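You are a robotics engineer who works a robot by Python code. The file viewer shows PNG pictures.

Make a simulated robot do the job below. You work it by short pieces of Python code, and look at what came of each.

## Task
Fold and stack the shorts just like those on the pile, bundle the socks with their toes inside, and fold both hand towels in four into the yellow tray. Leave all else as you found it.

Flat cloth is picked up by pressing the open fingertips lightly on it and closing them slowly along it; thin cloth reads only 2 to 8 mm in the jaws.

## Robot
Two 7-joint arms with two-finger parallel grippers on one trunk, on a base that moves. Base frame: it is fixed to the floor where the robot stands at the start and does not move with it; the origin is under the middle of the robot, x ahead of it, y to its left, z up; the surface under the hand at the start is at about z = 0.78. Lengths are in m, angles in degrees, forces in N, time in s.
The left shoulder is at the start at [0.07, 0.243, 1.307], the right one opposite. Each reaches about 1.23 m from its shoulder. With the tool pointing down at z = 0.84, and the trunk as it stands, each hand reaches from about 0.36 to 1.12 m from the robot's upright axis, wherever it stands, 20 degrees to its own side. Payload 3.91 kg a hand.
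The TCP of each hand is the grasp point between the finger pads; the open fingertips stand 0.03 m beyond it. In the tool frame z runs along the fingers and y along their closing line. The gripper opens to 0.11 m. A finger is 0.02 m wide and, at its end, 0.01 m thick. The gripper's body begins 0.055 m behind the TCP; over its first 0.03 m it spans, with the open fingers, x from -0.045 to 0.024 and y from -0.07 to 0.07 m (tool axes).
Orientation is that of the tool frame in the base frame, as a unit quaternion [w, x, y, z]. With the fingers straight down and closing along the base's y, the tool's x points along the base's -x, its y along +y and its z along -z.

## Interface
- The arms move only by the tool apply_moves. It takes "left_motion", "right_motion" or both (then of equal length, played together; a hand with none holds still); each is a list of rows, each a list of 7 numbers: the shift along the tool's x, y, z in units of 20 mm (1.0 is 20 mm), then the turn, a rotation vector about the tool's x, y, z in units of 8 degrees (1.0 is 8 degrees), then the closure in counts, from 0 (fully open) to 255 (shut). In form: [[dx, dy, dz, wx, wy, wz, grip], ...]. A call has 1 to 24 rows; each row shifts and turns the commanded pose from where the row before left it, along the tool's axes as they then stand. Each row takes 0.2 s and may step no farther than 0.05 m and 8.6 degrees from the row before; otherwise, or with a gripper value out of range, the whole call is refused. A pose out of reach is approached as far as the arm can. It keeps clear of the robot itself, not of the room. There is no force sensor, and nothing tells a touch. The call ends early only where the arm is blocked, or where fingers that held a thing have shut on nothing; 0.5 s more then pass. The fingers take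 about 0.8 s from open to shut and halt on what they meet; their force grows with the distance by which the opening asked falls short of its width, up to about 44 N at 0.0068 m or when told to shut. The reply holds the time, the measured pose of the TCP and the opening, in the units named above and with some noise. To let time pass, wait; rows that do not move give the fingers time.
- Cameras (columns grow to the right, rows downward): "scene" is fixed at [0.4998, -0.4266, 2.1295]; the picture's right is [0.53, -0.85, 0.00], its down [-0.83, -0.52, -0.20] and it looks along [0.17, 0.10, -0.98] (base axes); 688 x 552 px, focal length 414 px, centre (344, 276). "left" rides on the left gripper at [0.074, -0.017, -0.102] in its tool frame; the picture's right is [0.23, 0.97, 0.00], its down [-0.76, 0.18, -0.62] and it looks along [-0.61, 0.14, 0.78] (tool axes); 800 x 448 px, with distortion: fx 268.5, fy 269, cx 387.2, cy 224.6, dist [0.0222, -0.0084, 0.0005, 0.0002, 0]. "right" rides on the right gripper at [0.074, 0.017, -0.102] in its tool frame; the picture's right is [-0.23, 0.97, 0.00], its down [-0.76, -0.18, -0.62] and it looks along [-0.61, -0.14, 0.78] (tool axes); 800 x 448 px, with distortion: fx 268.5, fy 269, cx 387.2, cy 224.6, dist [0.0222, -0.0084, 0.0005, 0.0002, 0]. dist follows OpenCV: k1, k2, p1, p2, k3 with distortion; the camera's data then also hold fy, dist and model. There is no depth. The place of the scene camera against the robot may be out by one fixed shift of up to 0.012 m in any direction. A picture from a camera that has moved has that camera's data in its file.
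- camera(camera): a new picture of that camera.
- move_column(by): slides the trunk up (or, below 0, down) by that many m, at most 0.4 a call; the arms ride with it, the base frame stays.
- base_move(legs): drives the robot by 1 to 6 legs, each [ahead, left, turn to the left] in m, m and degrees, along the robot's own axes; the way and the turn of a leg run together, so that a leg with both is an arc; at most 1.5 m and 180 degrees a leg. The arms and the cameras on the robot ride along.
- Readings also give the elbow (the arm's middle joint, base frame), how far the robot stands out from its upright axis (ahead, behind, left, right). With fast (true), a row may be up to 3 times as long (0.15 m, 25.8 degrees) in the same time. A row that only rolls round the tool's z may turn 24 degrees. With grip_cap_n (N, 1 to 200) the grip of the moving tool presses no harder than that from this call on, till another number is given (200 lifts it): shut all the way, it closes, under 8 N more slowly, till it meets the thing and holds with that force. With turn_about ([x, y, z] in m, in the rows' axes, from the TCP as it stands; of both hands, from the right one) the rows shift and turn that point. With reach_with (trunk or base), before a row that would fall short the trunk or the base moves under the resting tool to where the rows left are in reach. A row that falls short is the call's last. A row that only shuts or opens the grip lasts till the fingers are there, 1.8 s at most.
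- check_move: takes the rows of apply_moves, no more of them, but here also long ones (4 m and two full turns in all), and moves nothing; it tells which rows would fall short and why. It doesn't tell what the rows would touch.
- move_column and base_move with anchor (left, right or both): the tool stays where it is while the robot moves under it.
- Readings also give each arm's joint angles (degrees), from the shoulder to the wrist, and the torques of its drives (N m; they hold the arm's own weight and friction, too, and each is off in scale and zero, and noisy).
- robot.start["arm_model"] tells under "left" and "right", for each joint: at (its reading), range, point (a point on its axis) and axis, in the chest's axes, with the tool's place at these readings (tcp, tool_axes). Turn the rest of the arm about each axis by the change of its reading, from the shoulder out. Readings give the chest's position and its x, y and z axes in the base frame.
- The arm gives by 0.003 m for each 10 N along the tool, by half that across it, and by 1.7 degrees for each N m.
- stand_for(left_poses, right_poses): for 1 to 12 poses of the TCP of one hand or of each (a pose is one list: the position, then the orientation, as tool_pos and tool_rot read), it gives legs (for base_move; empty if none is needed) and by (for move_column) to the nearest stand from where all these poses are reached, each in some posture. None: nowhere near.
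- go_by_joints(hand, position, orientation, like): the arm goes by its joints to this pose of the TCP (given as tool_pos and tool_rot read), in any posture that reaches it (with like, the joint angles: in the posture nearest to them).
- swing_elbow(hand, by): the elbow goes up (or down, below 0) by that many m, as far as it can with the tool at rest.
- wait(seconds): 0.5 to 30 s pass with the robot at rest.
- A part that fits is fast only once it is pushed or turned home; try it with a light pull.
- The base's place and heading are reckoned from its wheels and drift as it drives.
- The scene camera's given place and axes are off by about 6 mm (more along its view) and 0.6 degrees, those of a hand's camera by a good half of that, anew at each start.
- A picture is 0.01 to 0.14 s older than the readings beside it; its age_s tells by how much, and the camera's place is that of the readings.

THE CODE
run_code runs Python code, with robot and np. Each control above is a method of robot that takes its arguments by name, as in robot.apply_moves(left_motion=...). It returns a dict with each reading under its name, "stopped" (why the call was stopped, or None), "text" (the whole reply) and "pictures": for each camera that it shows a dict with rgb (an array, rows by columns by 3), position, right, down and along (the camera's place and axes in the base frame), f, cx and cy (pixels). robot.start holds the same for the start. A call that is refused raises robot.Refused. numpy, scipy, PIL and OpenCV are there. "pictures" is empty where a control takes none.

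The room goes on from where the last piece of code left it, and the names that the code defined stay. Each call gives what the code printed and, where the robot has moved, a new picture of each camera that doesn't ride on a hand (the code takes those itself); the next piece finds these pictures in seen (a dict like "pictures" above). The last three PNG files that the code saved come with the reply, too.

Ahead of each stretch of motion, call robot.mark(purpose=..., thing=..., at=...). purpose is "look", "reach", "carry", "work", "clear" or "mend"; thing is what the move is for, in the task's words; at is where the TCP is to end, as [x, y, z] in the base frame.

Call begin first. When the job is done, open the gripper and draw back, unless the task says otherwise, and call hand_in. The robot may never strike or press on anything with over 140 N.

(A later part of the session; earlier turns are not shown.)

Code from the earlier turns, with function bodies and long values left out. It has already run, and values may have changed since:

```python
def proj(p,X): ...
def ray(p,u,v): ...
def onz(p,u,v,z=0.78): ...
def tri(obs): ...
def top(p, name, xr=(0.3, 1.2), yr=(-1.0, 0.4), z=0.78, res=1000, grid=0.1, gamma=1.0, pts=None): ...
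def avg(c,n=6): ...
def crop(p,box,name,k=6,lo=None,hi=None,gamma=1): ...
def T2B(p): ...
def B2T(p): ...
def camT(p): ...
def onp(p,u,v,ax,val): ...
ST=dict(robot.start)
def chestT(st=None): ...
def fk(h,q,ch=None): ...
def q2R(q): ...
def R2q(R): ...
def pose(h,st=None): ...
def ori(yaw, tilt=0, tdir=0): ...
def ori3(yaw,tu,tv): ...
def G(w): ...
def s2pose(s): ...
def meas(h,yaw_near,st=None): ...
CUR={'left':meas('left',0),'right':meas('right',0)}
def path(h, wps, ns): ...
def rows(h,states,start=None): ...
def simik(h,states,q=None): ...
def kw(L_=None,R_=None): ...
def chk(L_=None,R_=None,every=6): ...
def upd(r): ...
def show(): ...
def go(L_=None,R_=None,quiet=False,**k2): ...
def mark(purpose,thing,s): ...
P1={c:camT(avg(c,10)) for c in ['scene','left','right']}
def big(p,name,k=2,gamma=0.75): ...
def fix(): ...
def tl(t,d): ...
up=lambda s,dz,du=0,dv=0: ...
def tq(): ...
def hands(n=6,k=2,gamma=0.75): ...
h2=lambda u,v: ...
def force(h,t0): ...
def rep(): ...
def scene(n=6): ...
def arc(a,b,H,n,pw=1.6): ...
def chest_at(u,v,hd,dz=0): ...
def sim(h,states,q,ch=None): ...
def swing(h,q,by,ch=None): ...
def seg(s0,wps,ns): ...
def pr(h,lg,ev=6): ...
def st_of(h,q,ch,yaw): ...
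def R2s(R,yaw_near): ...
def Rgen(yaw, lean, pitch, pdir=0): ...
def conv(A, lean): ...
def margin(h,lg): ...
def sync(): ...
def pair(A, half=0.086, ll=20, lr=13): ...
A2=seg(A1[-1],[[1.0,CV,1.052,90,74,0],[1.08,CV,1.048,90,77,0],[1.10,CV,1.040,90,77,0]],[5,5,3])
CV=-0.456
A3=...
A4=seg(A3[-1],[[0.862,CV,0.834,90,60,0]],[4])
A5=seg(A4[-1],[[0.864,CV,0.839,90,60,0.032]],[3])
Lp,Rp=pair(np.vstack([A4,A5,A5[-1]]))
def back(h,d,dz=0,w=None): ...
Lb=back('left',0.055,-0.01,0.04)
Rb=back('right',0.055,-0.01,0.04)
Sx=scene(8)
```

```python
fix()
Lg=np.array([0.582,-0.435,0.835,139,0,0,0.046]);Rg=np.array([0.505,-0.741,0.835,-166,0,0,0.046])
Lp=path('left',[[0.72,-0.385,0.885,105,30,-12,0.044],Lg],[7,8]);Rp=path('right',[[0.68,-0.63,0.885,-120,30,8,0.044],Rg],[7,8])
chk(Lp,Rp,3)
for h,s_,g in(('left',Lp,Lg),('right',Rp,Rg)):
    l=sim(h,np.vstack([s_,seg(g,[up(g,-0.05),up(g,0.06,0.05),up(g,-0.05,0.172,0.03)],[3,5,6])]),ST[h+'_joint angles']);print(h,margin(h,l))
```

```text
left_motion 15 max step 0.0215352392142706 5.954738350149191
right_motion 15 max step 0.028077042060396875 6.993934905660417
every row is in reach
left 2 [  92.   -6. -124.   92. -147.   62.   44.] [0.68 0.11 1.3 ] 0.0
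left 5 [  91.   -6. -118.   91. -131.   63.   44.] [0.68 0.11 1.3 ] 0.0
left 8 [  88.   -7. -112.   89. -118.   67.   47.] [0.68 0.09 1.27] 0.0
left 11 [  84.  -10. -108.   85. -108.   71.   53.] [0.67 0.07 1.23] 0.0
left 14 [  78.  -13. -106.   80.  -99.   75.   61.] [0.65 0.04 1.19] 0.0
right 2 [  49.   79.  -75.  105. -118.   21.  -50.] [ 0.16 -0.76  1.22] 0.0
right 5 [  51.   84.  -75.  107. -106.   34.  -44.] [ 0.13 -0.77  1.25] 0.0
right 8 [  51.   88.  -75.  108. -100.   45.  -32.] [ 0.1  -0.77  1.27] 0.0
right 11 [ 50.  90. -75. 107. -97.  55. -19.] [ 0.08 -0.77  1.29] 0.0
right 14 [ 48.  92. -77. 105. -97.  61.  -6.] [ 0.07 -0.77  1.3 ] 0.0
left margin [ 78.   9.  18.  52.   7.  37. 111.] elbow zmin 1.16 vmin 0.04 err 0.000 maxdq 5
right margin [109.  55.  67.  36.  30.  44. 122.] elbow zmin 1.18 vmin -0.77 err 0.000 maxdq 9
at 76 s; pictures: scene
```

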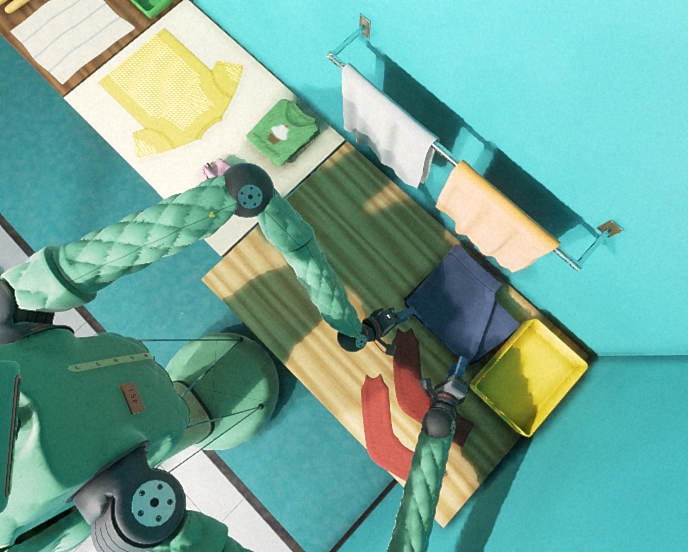

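```python
for by in(-0.1,-0.15,-0.2):
    q=swing('right',ST['right_joint angles'],by)
    l=sim('right',np.vstack([Rp,seg(Rg,[up(Rg,-0.05),up(Rg,0.06,0.05),up(Rg,-0.05,0.172,0.03)],[3,5,6])]),q);print(by,margin('right',l));pr('right',l,6)
print(ST['stands out'],ST['right_elbow'],ST['robot x, y, heading'])
```

```text
-0.1 margin [ 60.  52. 120.  36.  45.  29.  97.] elbow zmin 1.06 vmin -0.77 err 0.000 maxdq 5
  right 5 [   6.   77.  -22.  107. -109.   44.  -49.] [ 0.1  -0.75  1.17] 0.0
  right 11 [ -2.  91. -23. 107. -97.  54. -19.] [ 0.08 -0.77  1.3 ] 0.0
  right 17 [ -6.  88. -26. 102. -99.  59.  -5.] [ 0.08 -0.77  1.27] 0.0
  right 23 [  2.  85. -18. 102. -99.  75.  -6.] [ 0.09 -0.77  1.24] 0.0
  right 28 [  20.   62.  -26.   87. -117.   86.  -11.] [ 0.18 -0.71  1.06] 0.0
-0.15 margin [  0.  25. 127.  36.  46.  40.  89.] elbow zmin 1.01 vmin -0.77 err 0.027 maxdq 9
  right 5 [  -2.   68.   -8.  107. -112.   53.  -53.] [ 0.08 -0.73  1.1 ] 0.0
  right 11 [ -22.   79.    6.  107. -104.   66.  -22.] [ 0.05 -0.76  1.2 ] 0.0
  right 17 [ -25.   78.    1.  102. -106.   70.   -8.] [ 0.04 -0.75  1.19] 0.0
  right 23 [-35. 100.   6. 102. -88.  60.  -6.] [ 0.14 -0.77  1.36] 0.0
  right 28 [-66. 122.  18.  87. -68.  39.  -9.] [ 0.35 -0.71  1.39] 0.0267
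-0.2 margin [ 44.  74. 131.  36.  41.  22.  83.] elbow zmin 0.96 vmin -0.73 err 0.000 maxdq 7
  right 5 [  -3.   59.    1.  107. -116.   62.  -58.] [ 0.08 -0.69  1.02] 0.0
  right 11 [ -15.   64.   11.  107. -113.   81.  -27.] [ 0.03 -0.71  1.08] 0.0
  right 17 [ -20.   63.   11.  102. -117.   85.  -14.] [ 0.01 -0.71  1.07] 0.0
  right 23 [  -6.   69.    5.  102. -111.   92.  -11.] [ 0.07 -0.73  1.11] 0.0
  right 28 [  16.   56.  -15.   87. -123.   91.  -14.] [ 0.18 -0.68  1.01] 0.0
[0.83, 0.27, 0.31, 0.84] [0.02, -0.763, 1.156] [0.0679, 0.005, -18.5]
at 76 s; pictures: none, as the robot has not moved
```

```python
mark('reach','socks',Rg)
r=robot.swing_elbow(hand='right',by=-0.23);upd(r);print(r['stopped']);sync();show()
Lp=path('left',[[0.72,-0.385,0.885,105,30,-12,0.044],Lg],[7,8]);Rp=path('right',[[0.68,-0.63,0.885,-120,30,8,0.044],Rg],[7,8])
l=sim('right',Rp,ST['right_joint angles']);print(margin('right',l))
if min(x[1][1] for x in l)>-0.735:
    go(Lp,Rp)
    P10={c:camT(avg(c,5)) for c in('left','right')}
    top(P10['left'],'a.png',xr=(0.38,0.86),yr=(-0.88,-0.3),res=2000,gamma=0.7,z=0.786,grid=0.05);
    top(P10['right'],'b.png',xr=(0.38,0.86),yr=(-0.88,-0.3),res=2000,gamma=0.7,z=0.786,grid=0.05);
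    top(P1['right'],'c.png',xr=(0.38,0.86),yr=(-0.88,-0.3),res=2000,gamma=0.7,z=0.786,grid=0.05);
```

```text
None
left tip [  0.8185  -0.352    0.8573  78.2085  57.0394 -24.0594   0.04  ] err mm [0. 0. 0.] elbow [0.68 0.1  1.3 ] q [  92.   -7. -131.   90. -163.   65.   46.]
right tip [  0.8168  -0.5539   0.8555 -82.6893  58.9023  15.4727   0.0386] err mm [0. 0. 0.] elbow [ 0.13 -0.62  0.93] q [   4.   46.   -5.  101. -120.   38.  -98.]
margin [ 48.  70. 130.  36.  44.  21.  80.] elbow zmin 0.94 vmin -0.69 err 0.000 maxdq 7
left tip [  0.5822  -0.4349   0.835  139.1211   0.0542  -0.2503   0.0462] err mm [0.2 0.1 0. ] elbow [0.65 0.05 1.2 ] q [  79.  -12. -106.   82. -100.   75.   62.]
right tip [   0.5054   -0.742     0.8349 -165.8521   -0.0783    0.3347    0.0448] err mm [ 0.4 -1.  -0.1] elbow [ 0.   -0.69  1.04] q [ -19.   59.   18.  106. -119.   95.  -16.]
at 82 s; pictures: scene, a.png, b.png, c.png
```

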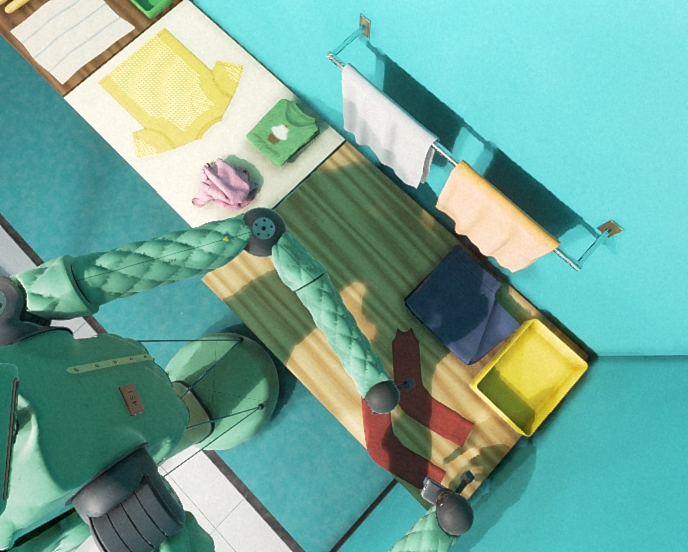

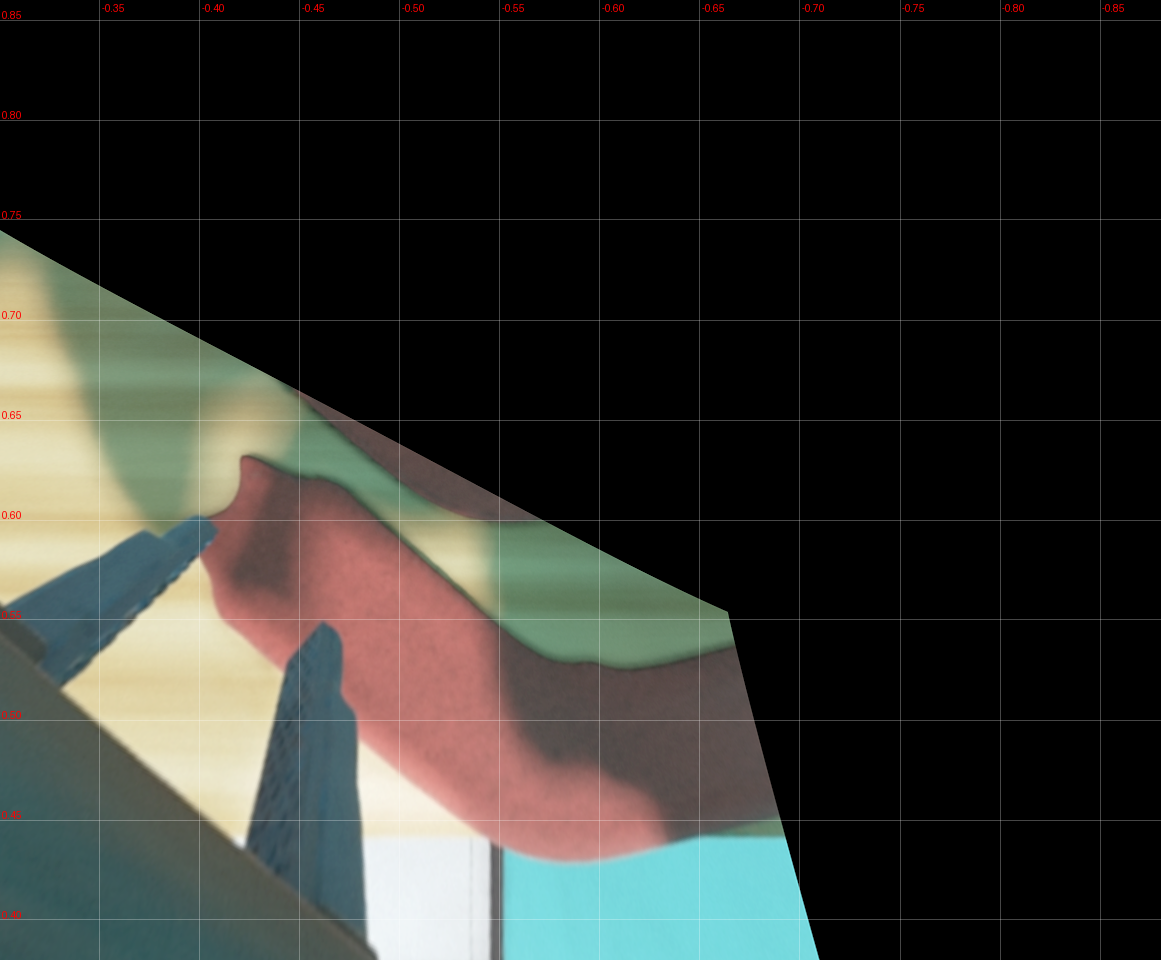

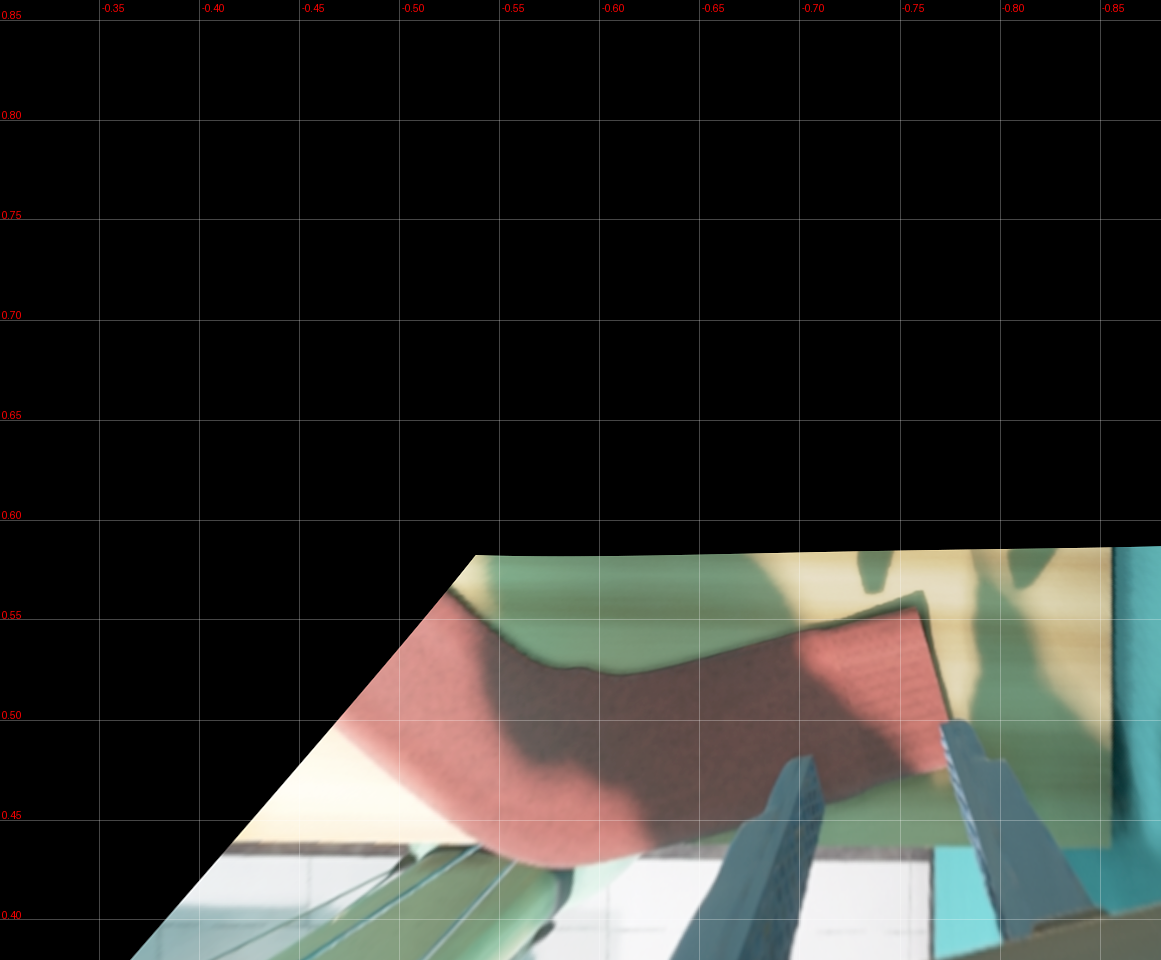

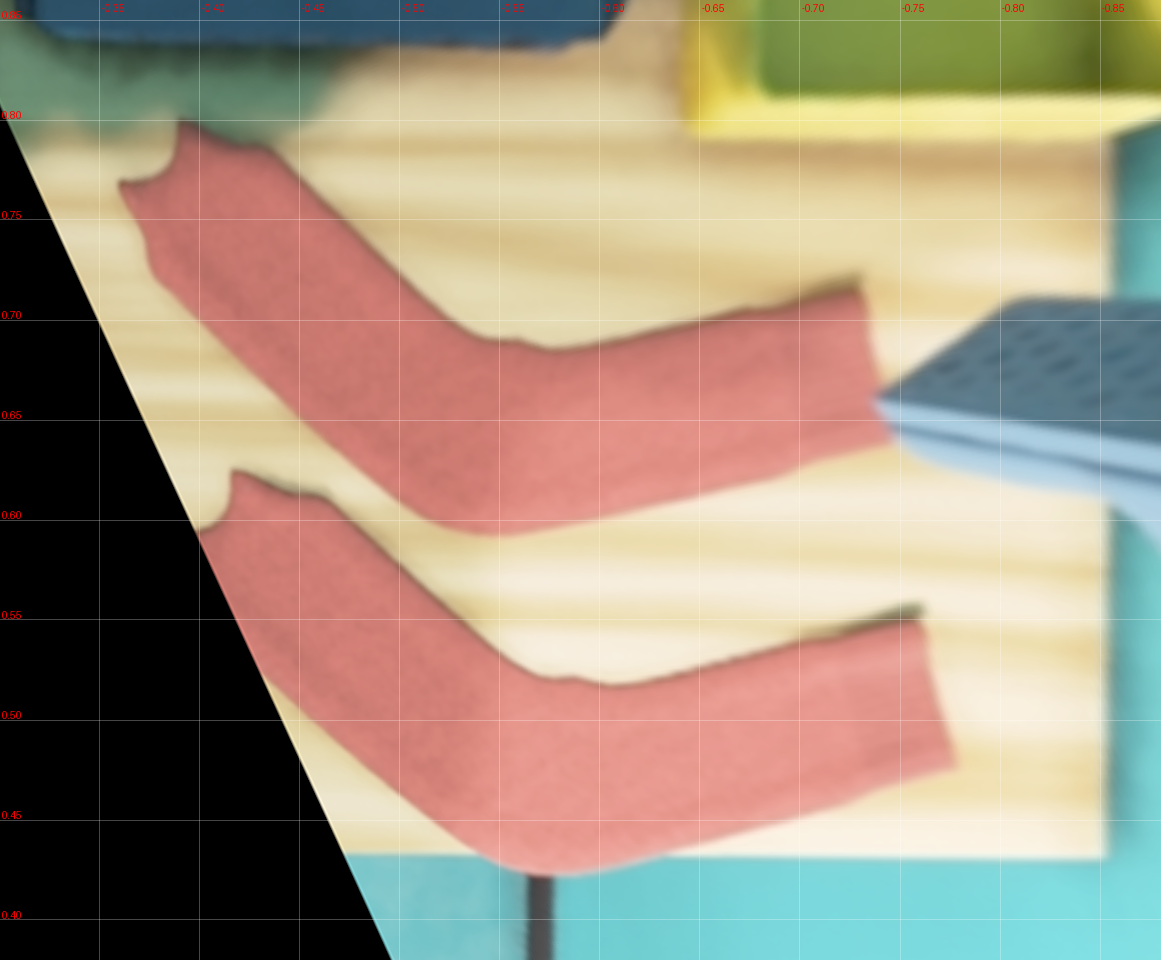

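```python
d1=np.array([-0.66,-0.75]);d2=np.array([0.24,-0.97])
Lg=np.array([0.587,-0.439,0.782,139,0,0,0.046]);Rg=np.array([0.511,-0.739,0.782,-166,0,0,0.046])
t0={h:np.array(ST[h+'_joint torques']) for h in CUR}
mark('reach','socks',Lg)
go(path('left',[up(Lg,0.012),Lg],[3,3]),path('right',[up(Rg,0.012),Rg],[3,3]),quiet=True);rep()
L1=up(Lg,0,*(0.017*d1));L1[6]=0;R1=up(Rg,0,*(-0.017*d2));R1[6]=0
mark('work','socks',L1)
go(np.vstack([path('left',[L1],[7]),L1]),np.vstack([path('right',[R1],[7]),R1]),quiet=True);rep()
P11=hands(4)
```

```text
left cmd z 0.7820 meas z 0.7826 err [-0.2 -0.4  0.6] F [0.3 3.6 3.5] w 0.0462
right cmd z 0.7820 meas z 0.7831 err [ 0.1 -1.1  1.1] F [-2.1 -0.   3.7] w 0.0448
left cmd z 0.7820 meas z 0.7827 err [0.5 0.  0.7] F [1.4 3.3 3.1] w 0.0028
right cmd z 0.7820 meas z 0.7830 err [ 0.6 -1.5  1. ] F [ 1.1 -2.   3.9] w 0.0031
at 85 s; pictures: scene, a.png, b.png
```

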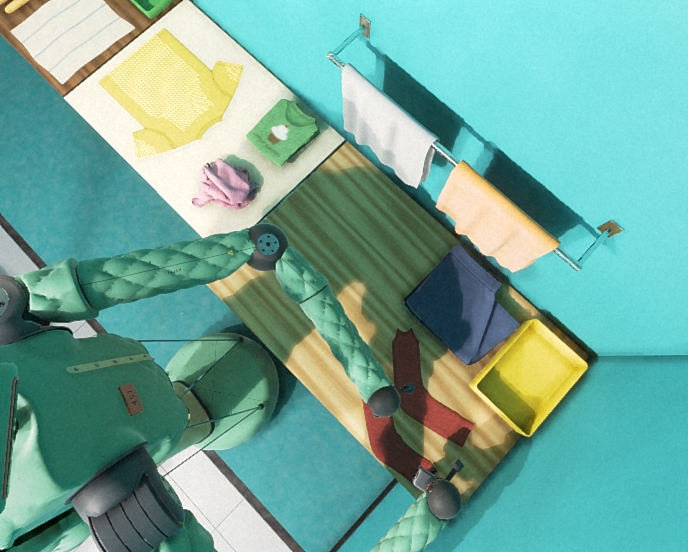

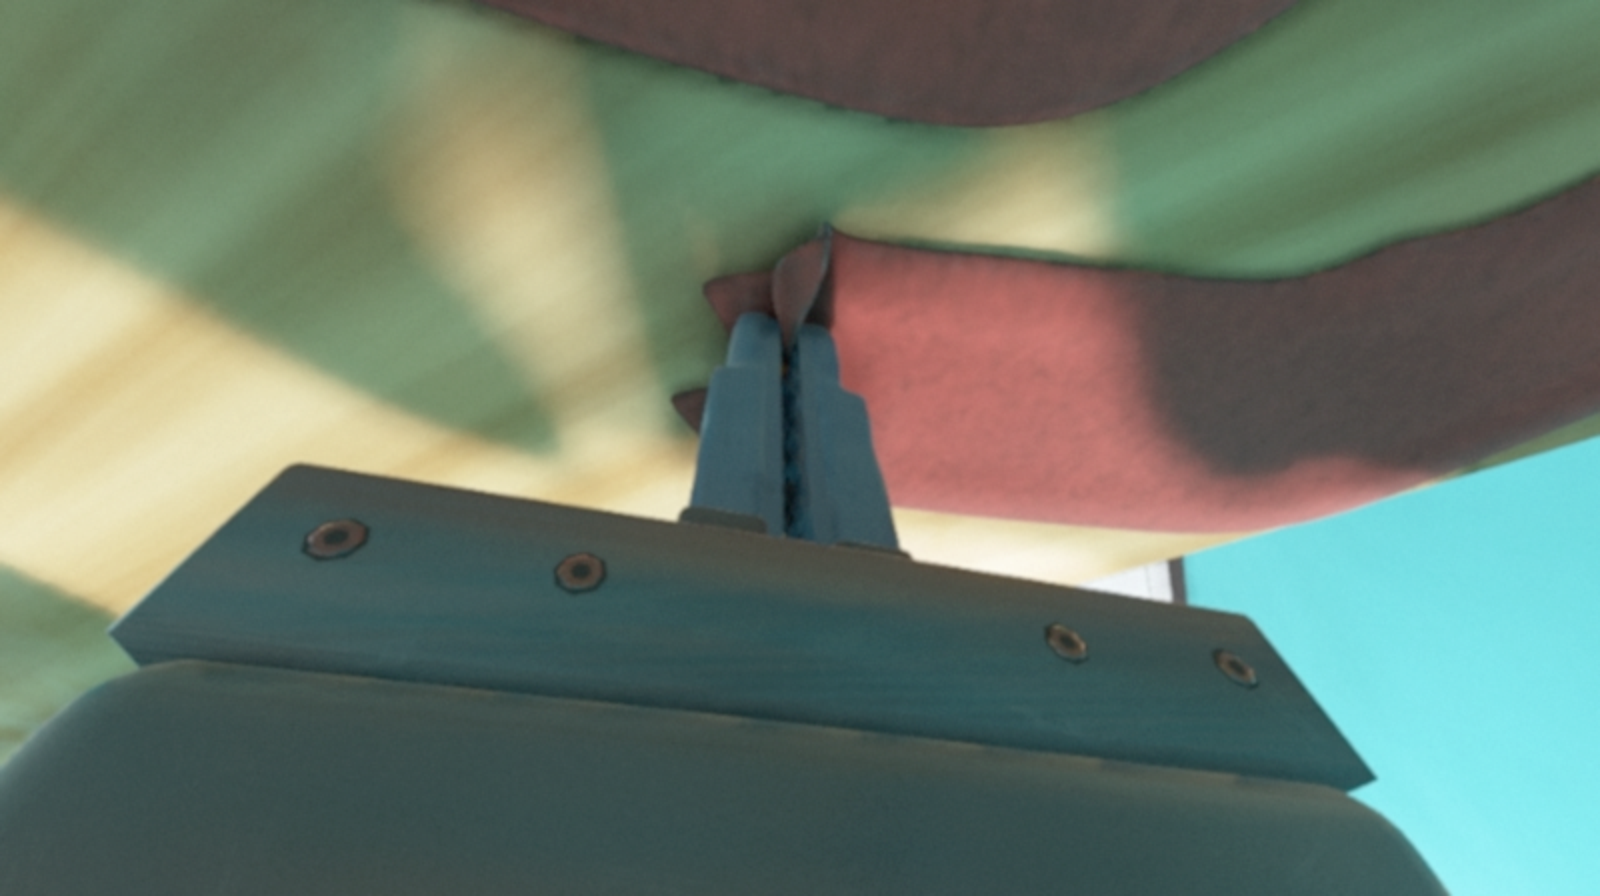

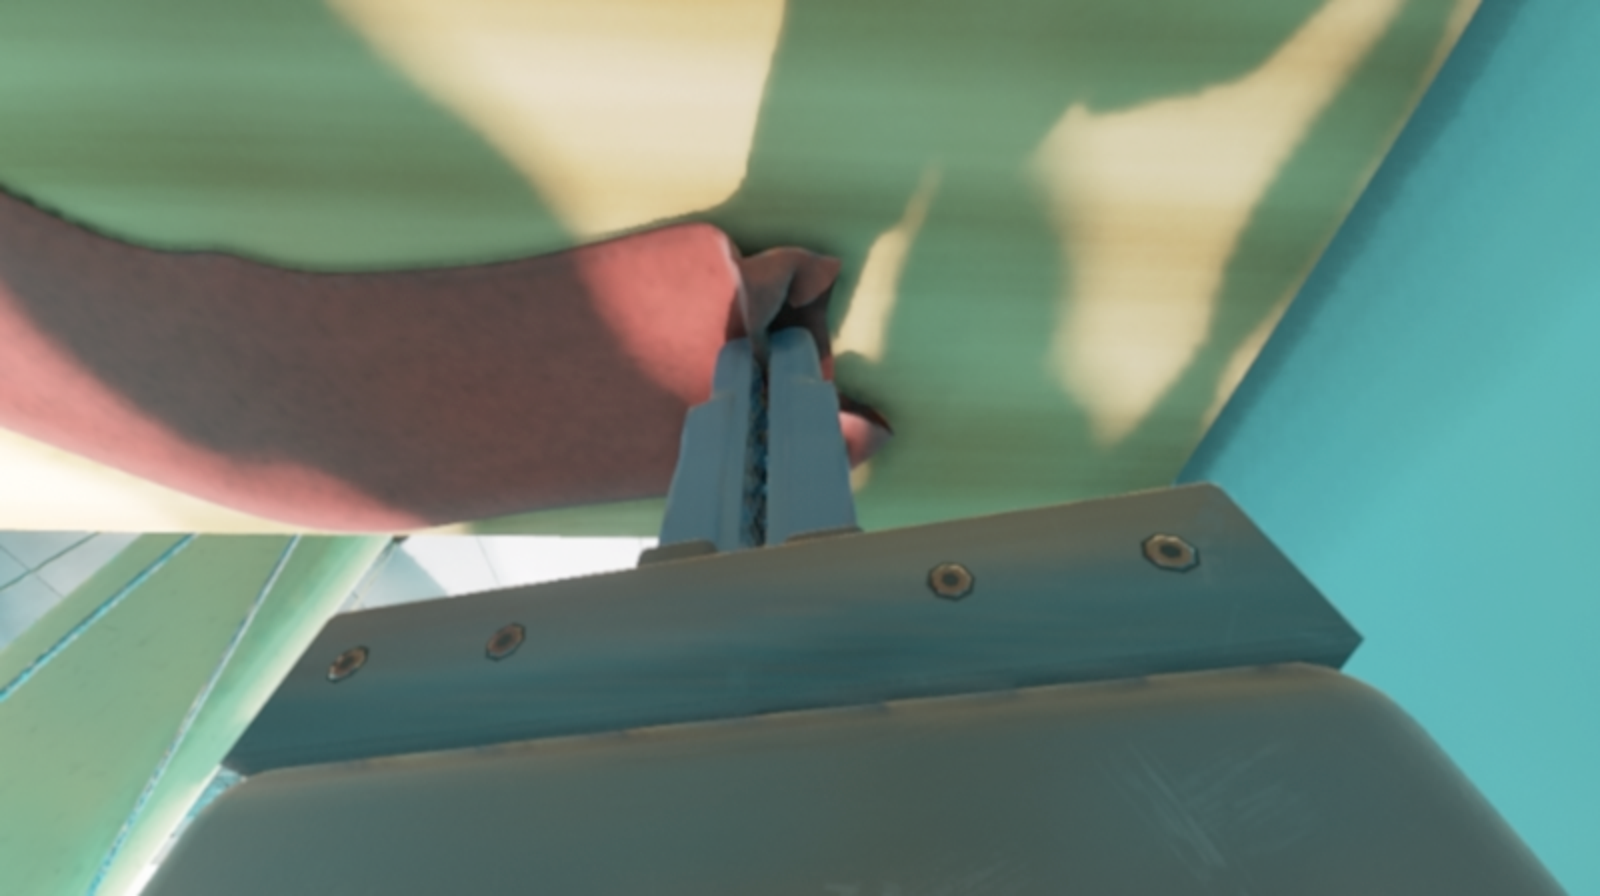

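```python
Lt=up(L1,0,*(np.array([0.175,0.027])+0.004*d1));Rt=up(R1,0,*(np.array([0.165,0.031])-0.004*d2))
def mid(a,b,f,z):
    s=a+(b-a)*f;s[2]=z;return s
Lp=path('left',[mid(L1,Lt,0.03,0.85),mid(L1,Lt,0.2,0.90),mid(L1,Lt,0.5,0.90)],[4,4,4]);Rp=path('right',[mid(R1,Rt,0.03,0.85),mid(R1,Rt,0.2,0.90),mid(R1,Rt,0.5,0.90)],[4,4,4])
l=sim('right',np.vstack([Rp,seg(Rp[-1],[Rt],[8])]),ST['right_joint angles']);print(margin('right',l))
mark('carry','socks',Lt)
go(Lp,Rp)
P11=hands(2)
Sx=scene(4);top(Sx,'c.png',xr=(0.38,0.86),yr=(-0.88,-0.3),res=2000,gamma=0.7,z=0.786,grid=0.05);
```

```text
margin [ 49.  75. 130.  36.  37.  15. 157.] elbow zmin 0.99 vmin -0.71 err 0.000 maxdq 3
left tip [  0.6628  -0.4395   0.9005 138.865   -0.0858  -0.3327   0.0028] err mm [0.8 0.2 0.5] elbow [0.66 0.06 1.23] q [  82.  -11. -101.   76.  -95.   78.   54.]
right tip [   0.5897   -0.7055    0.8995 -165.7376   -0.2231   -0.0524    0.0031] err mm [ 0.8 -0.4 -0.5] elbow [ 0.09 -0.71  1.07] q [  -1.   64.    4.  105. -116.   99.   -9.]
at 89 s; pictures: scene, a.png, b.png, c.png
```

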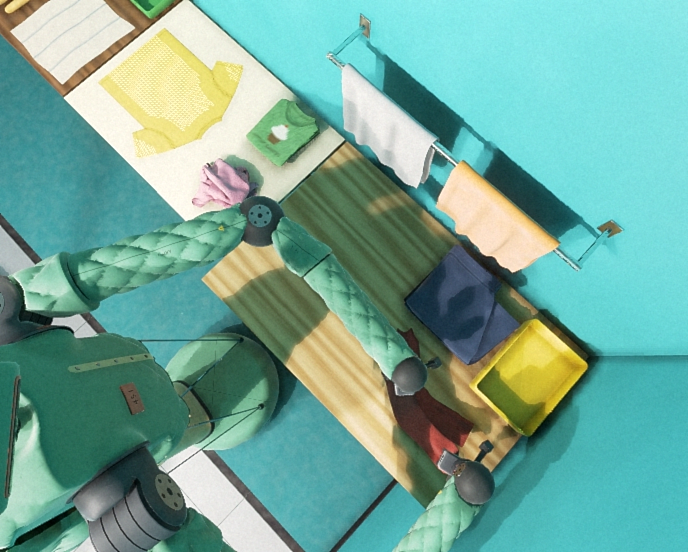

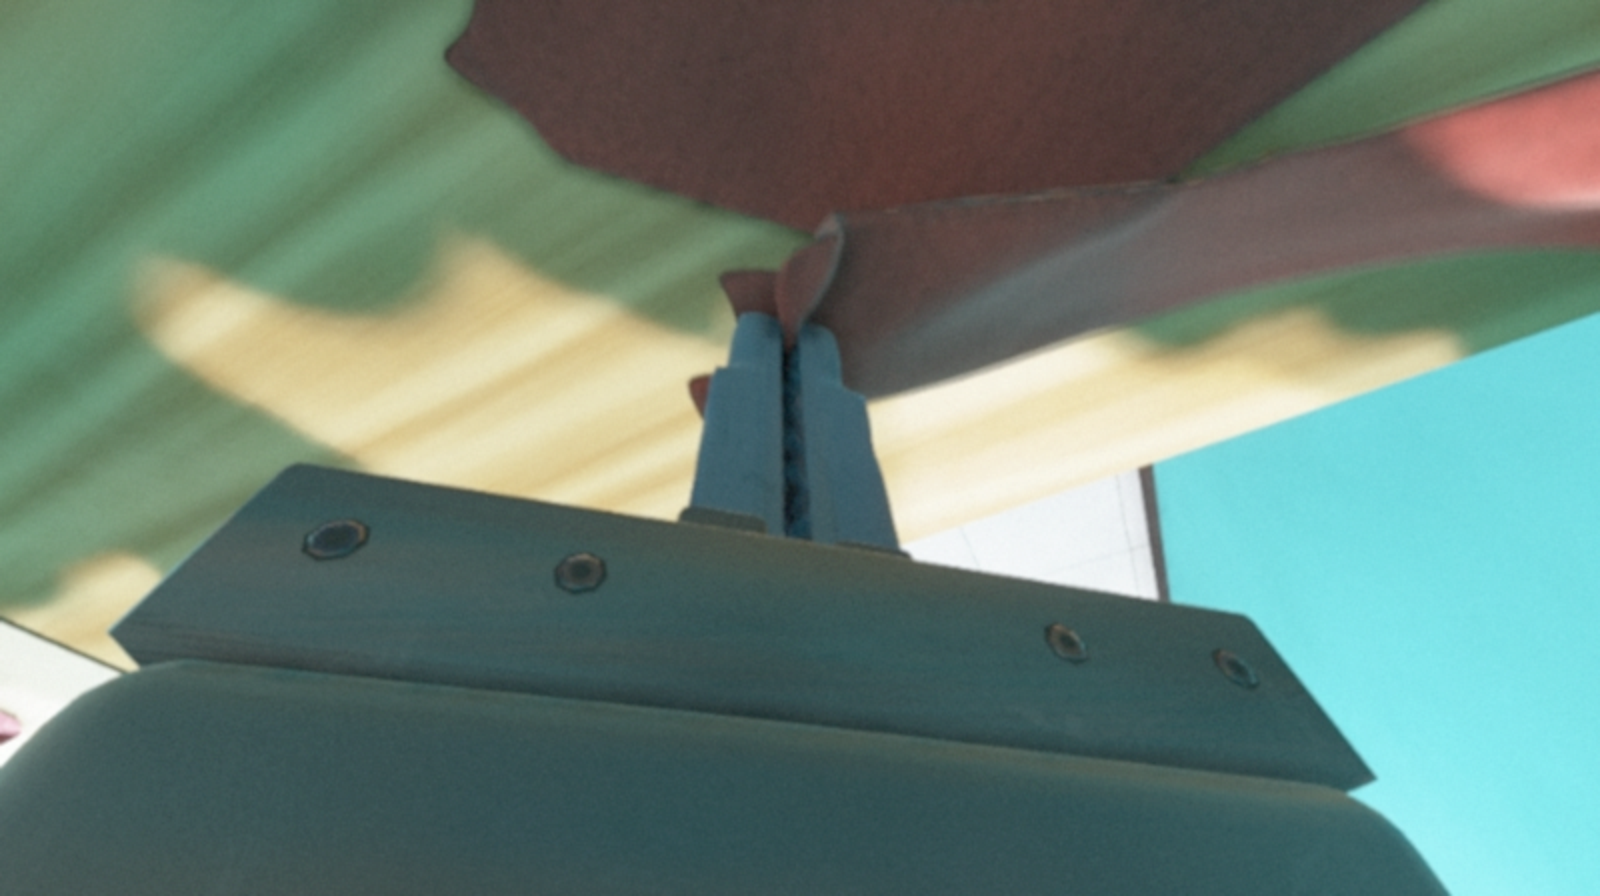

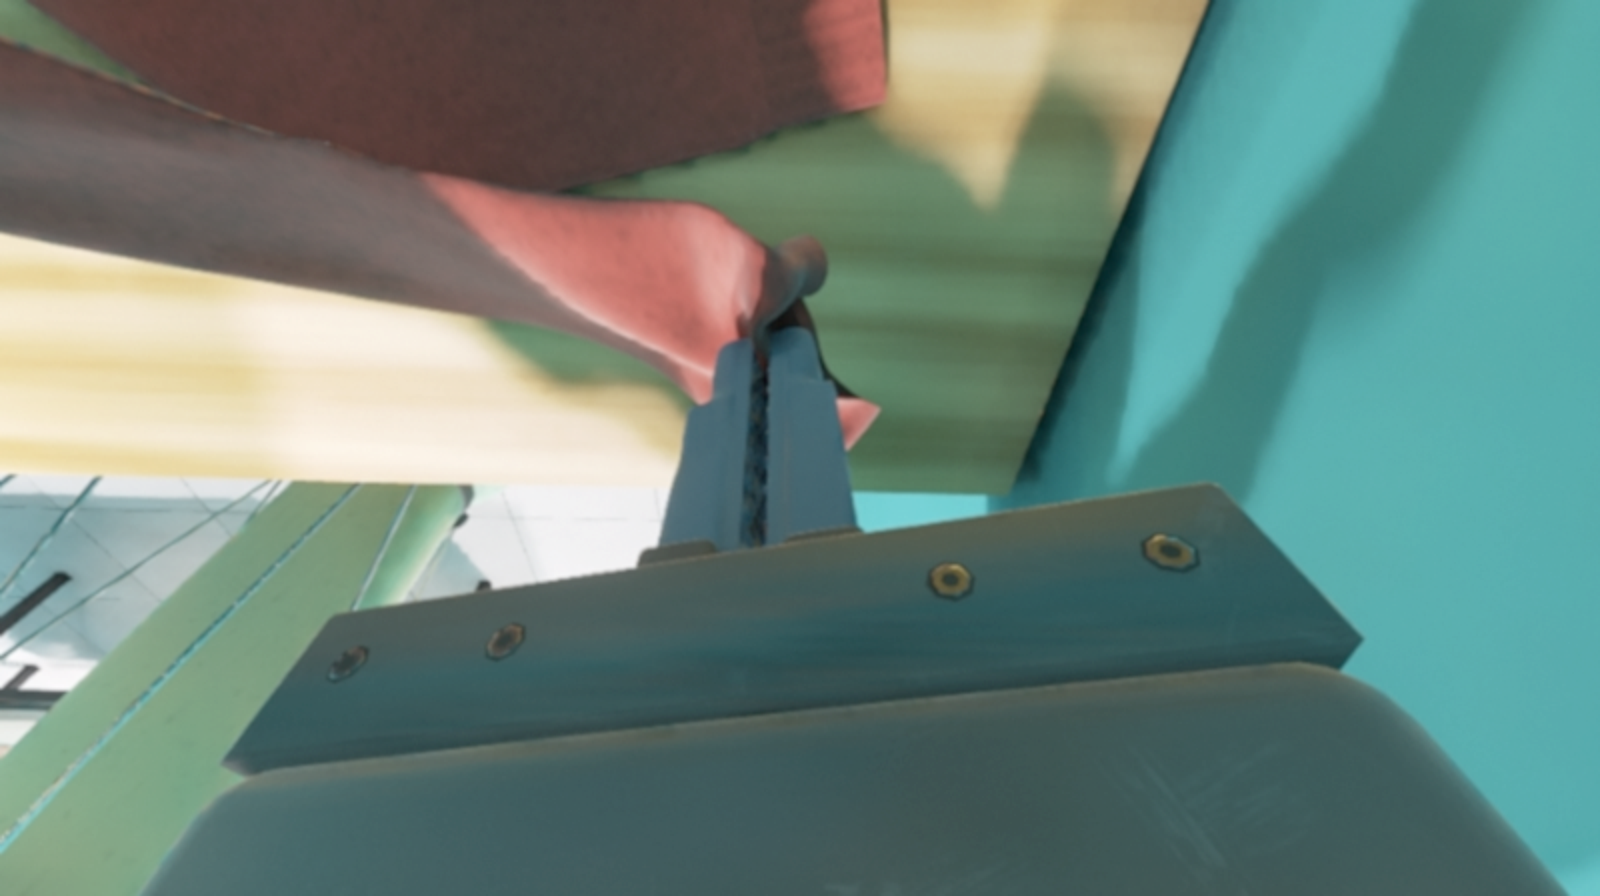

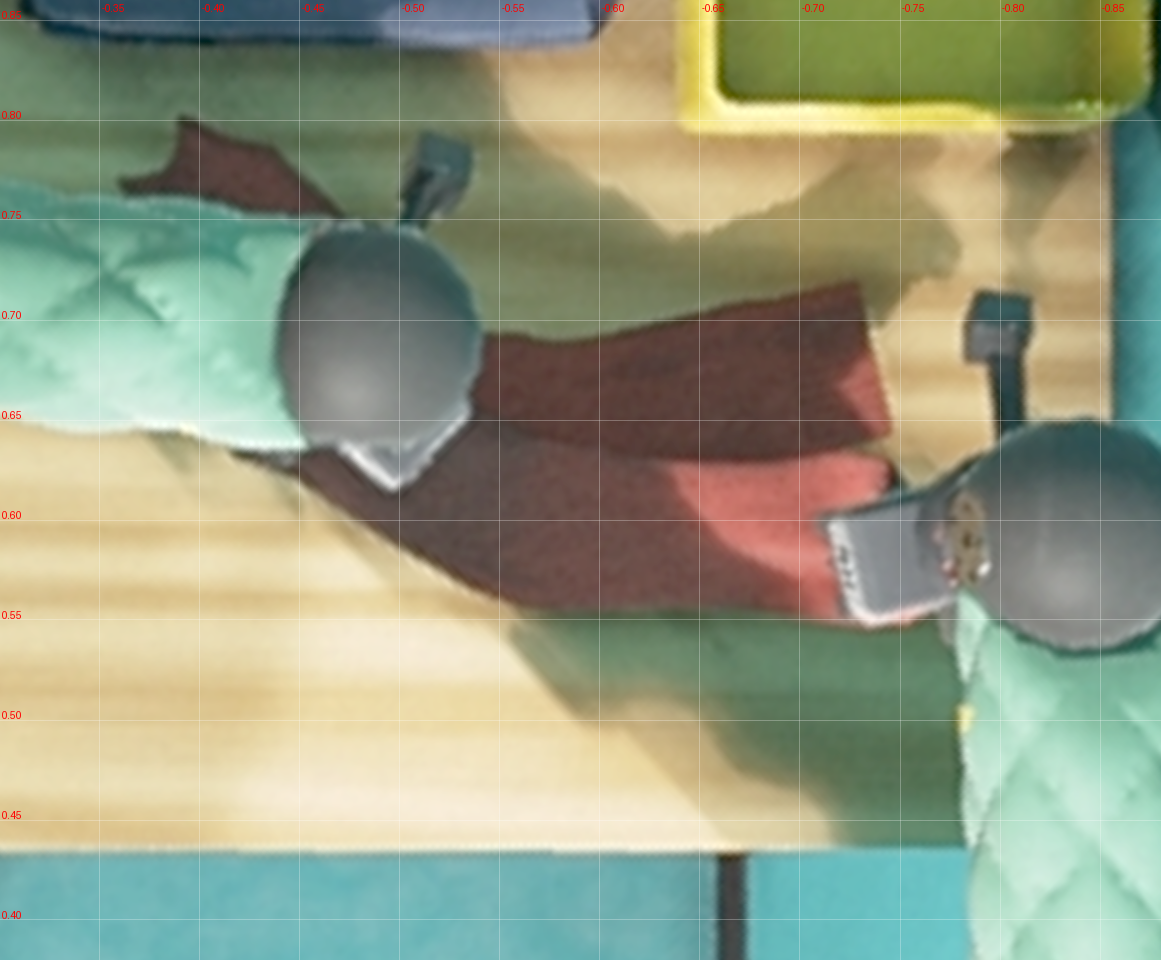

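```python
Lp=path('left',[mid(L1,Lt,0.74,0.885),mid(L1,Lt,0.9,0.84),mid(L1,Lt,1,0.797)],[4,4,4]);Rp=path('right',[mid(R1,Rt,0.74,0.885),mid(R1,Rt,0.9,0.84),mid(R1,Rt,1,0.797)],[4,4,4])
go(Lp,Rp)
P11=hands(4)
Sx=scene(4);top(Sx,'c.png',xr=(0.38,0.86),yr=(-0.88,-0.3),res=2000,gamma=0.7,z=0.786,grid=0.05);
```

```text
left tip [  0.7491  -0.4278   0.7962 138.865   -0.0858  -0.3327   0.0028] err mm [ 1.  -0.1 -0.8] elbow [0.64 0.05 1.17] q [  76.  -13. -104.   60.  -97.   73.   41.]
right tip [   0.6724   -0.6889    0.7957 -165.7376   -0.0787    0.3346    0.0031] err mm [ 1.4 -1.3 -1.3] elbow [ 0.16 -0.67  1.  ] q [  13.   55.  -11.   92. -124.   95.  -12.]
at 92 s; pictures: scene, a.png, b.png, c.png
```

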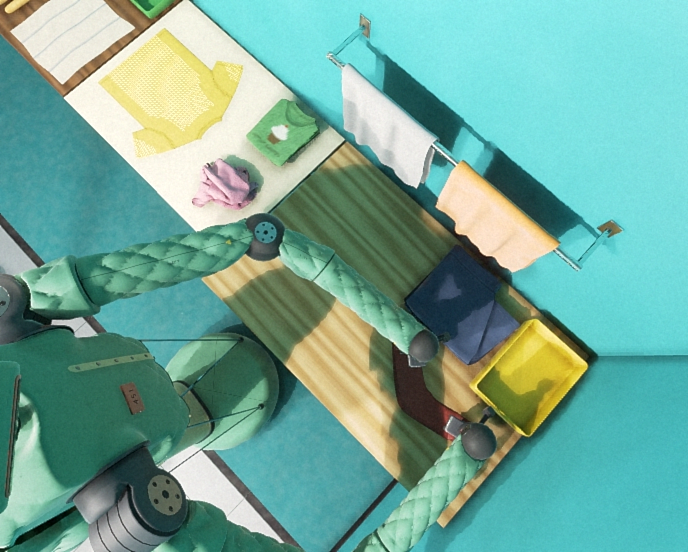

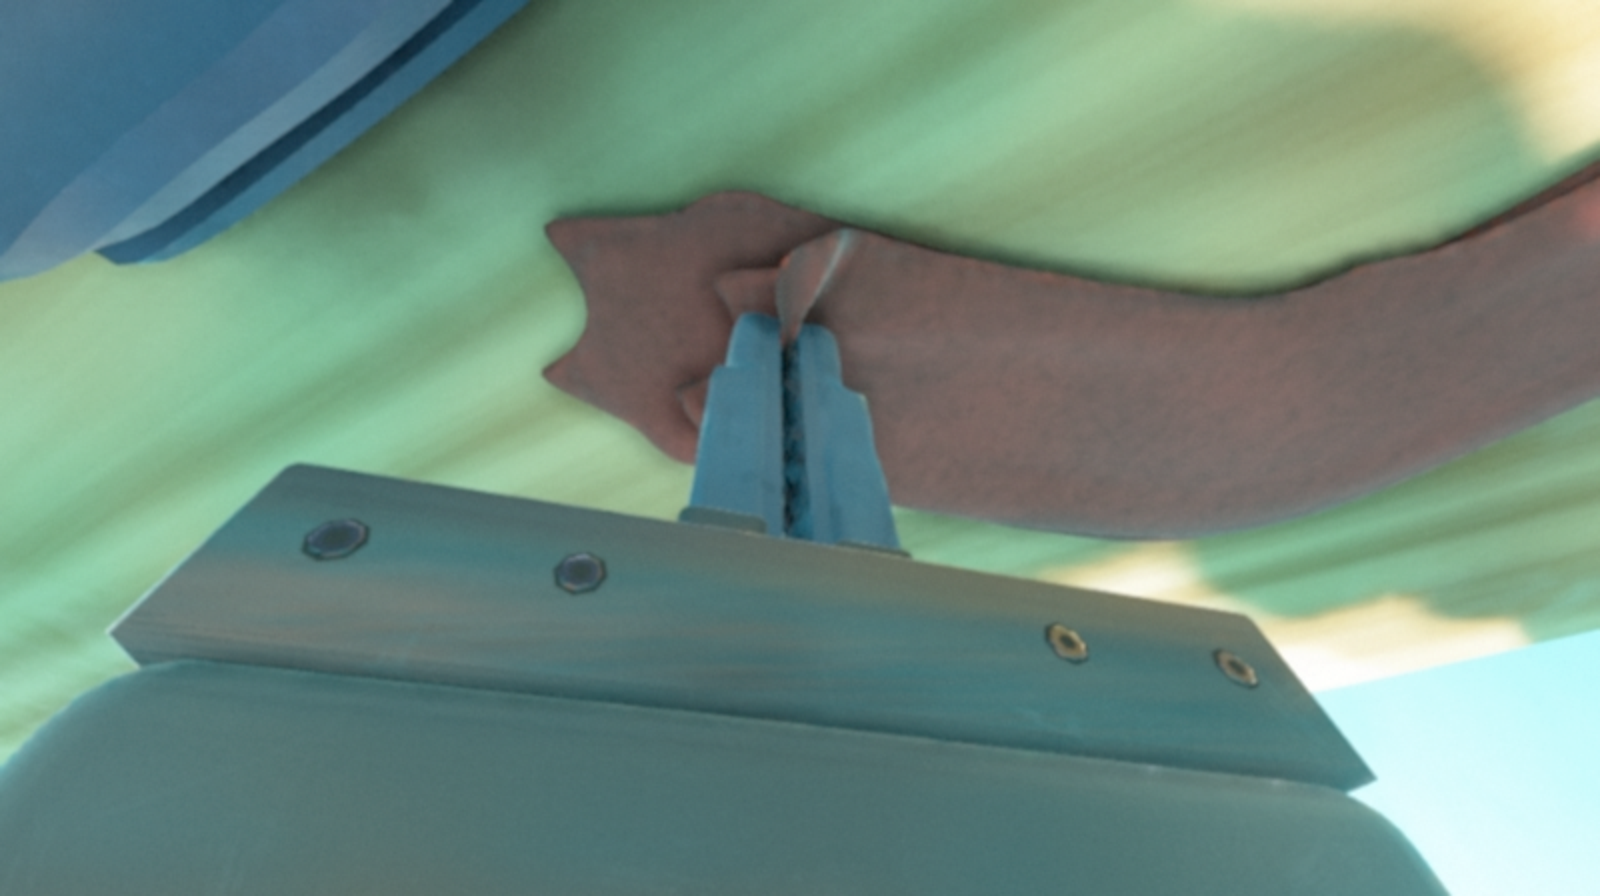

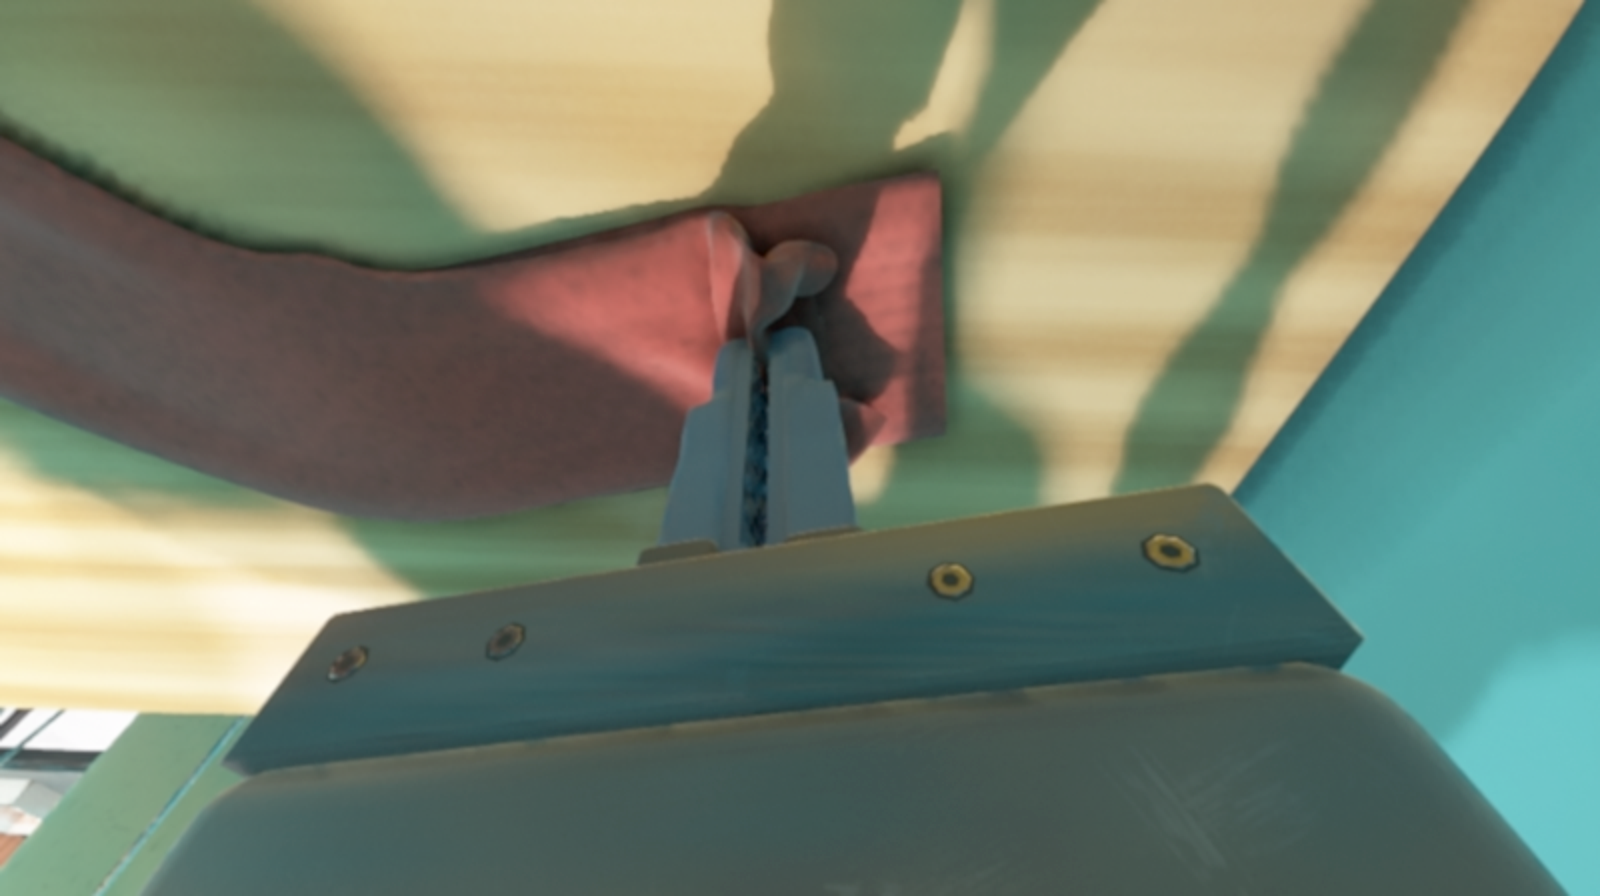

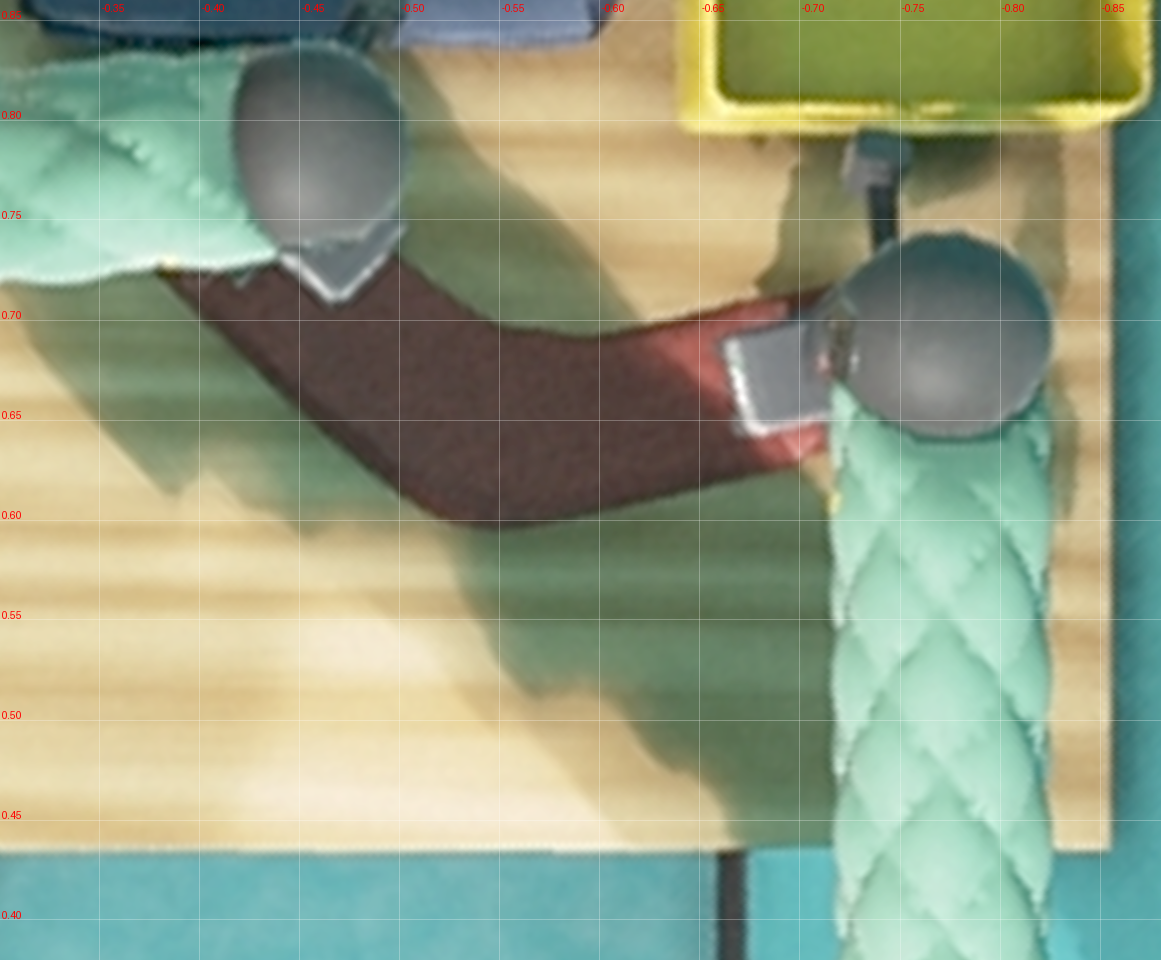

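```python
La=up(Lt,0.005);Ra=up(Rt,0.0045)
Lb=up(La,-0.001,*(-0.023*d1));Lb[6]=0.048
Rb=up(Ra,0,*(0.024*d2));Rb[6]=0.05
Lc=up(Lb,-0.0035)
Rc=up(Rb,0.05,0,0)
print(La[2],Lb[2],Lc[2])
mark('work','socks',Lb)
t0={h:np.array(ST[h+'_joint torques']) for h in CUR}
go(path('left',[La,Lb,Lc],[2,6,3]),path('right',[Ra,Rb,Rc],[2,6,3]),quiet=True);rep()
P11=hands(4)
```

```text
0.787 0.786 0.7825000000000001
left cmd z 0.7825 meas z 0.7839 err [ 0.9 -0.6  1.4] F [-1.   1.8  5.5] w 0.0482
right cmd z 0.8365 meas z 0.8356 err [ 2.  -1.5 -0.9] F [-2.7  0.9  0.7] w 0.0501
at 95 s; pictures: scene, a.png, b.png
```

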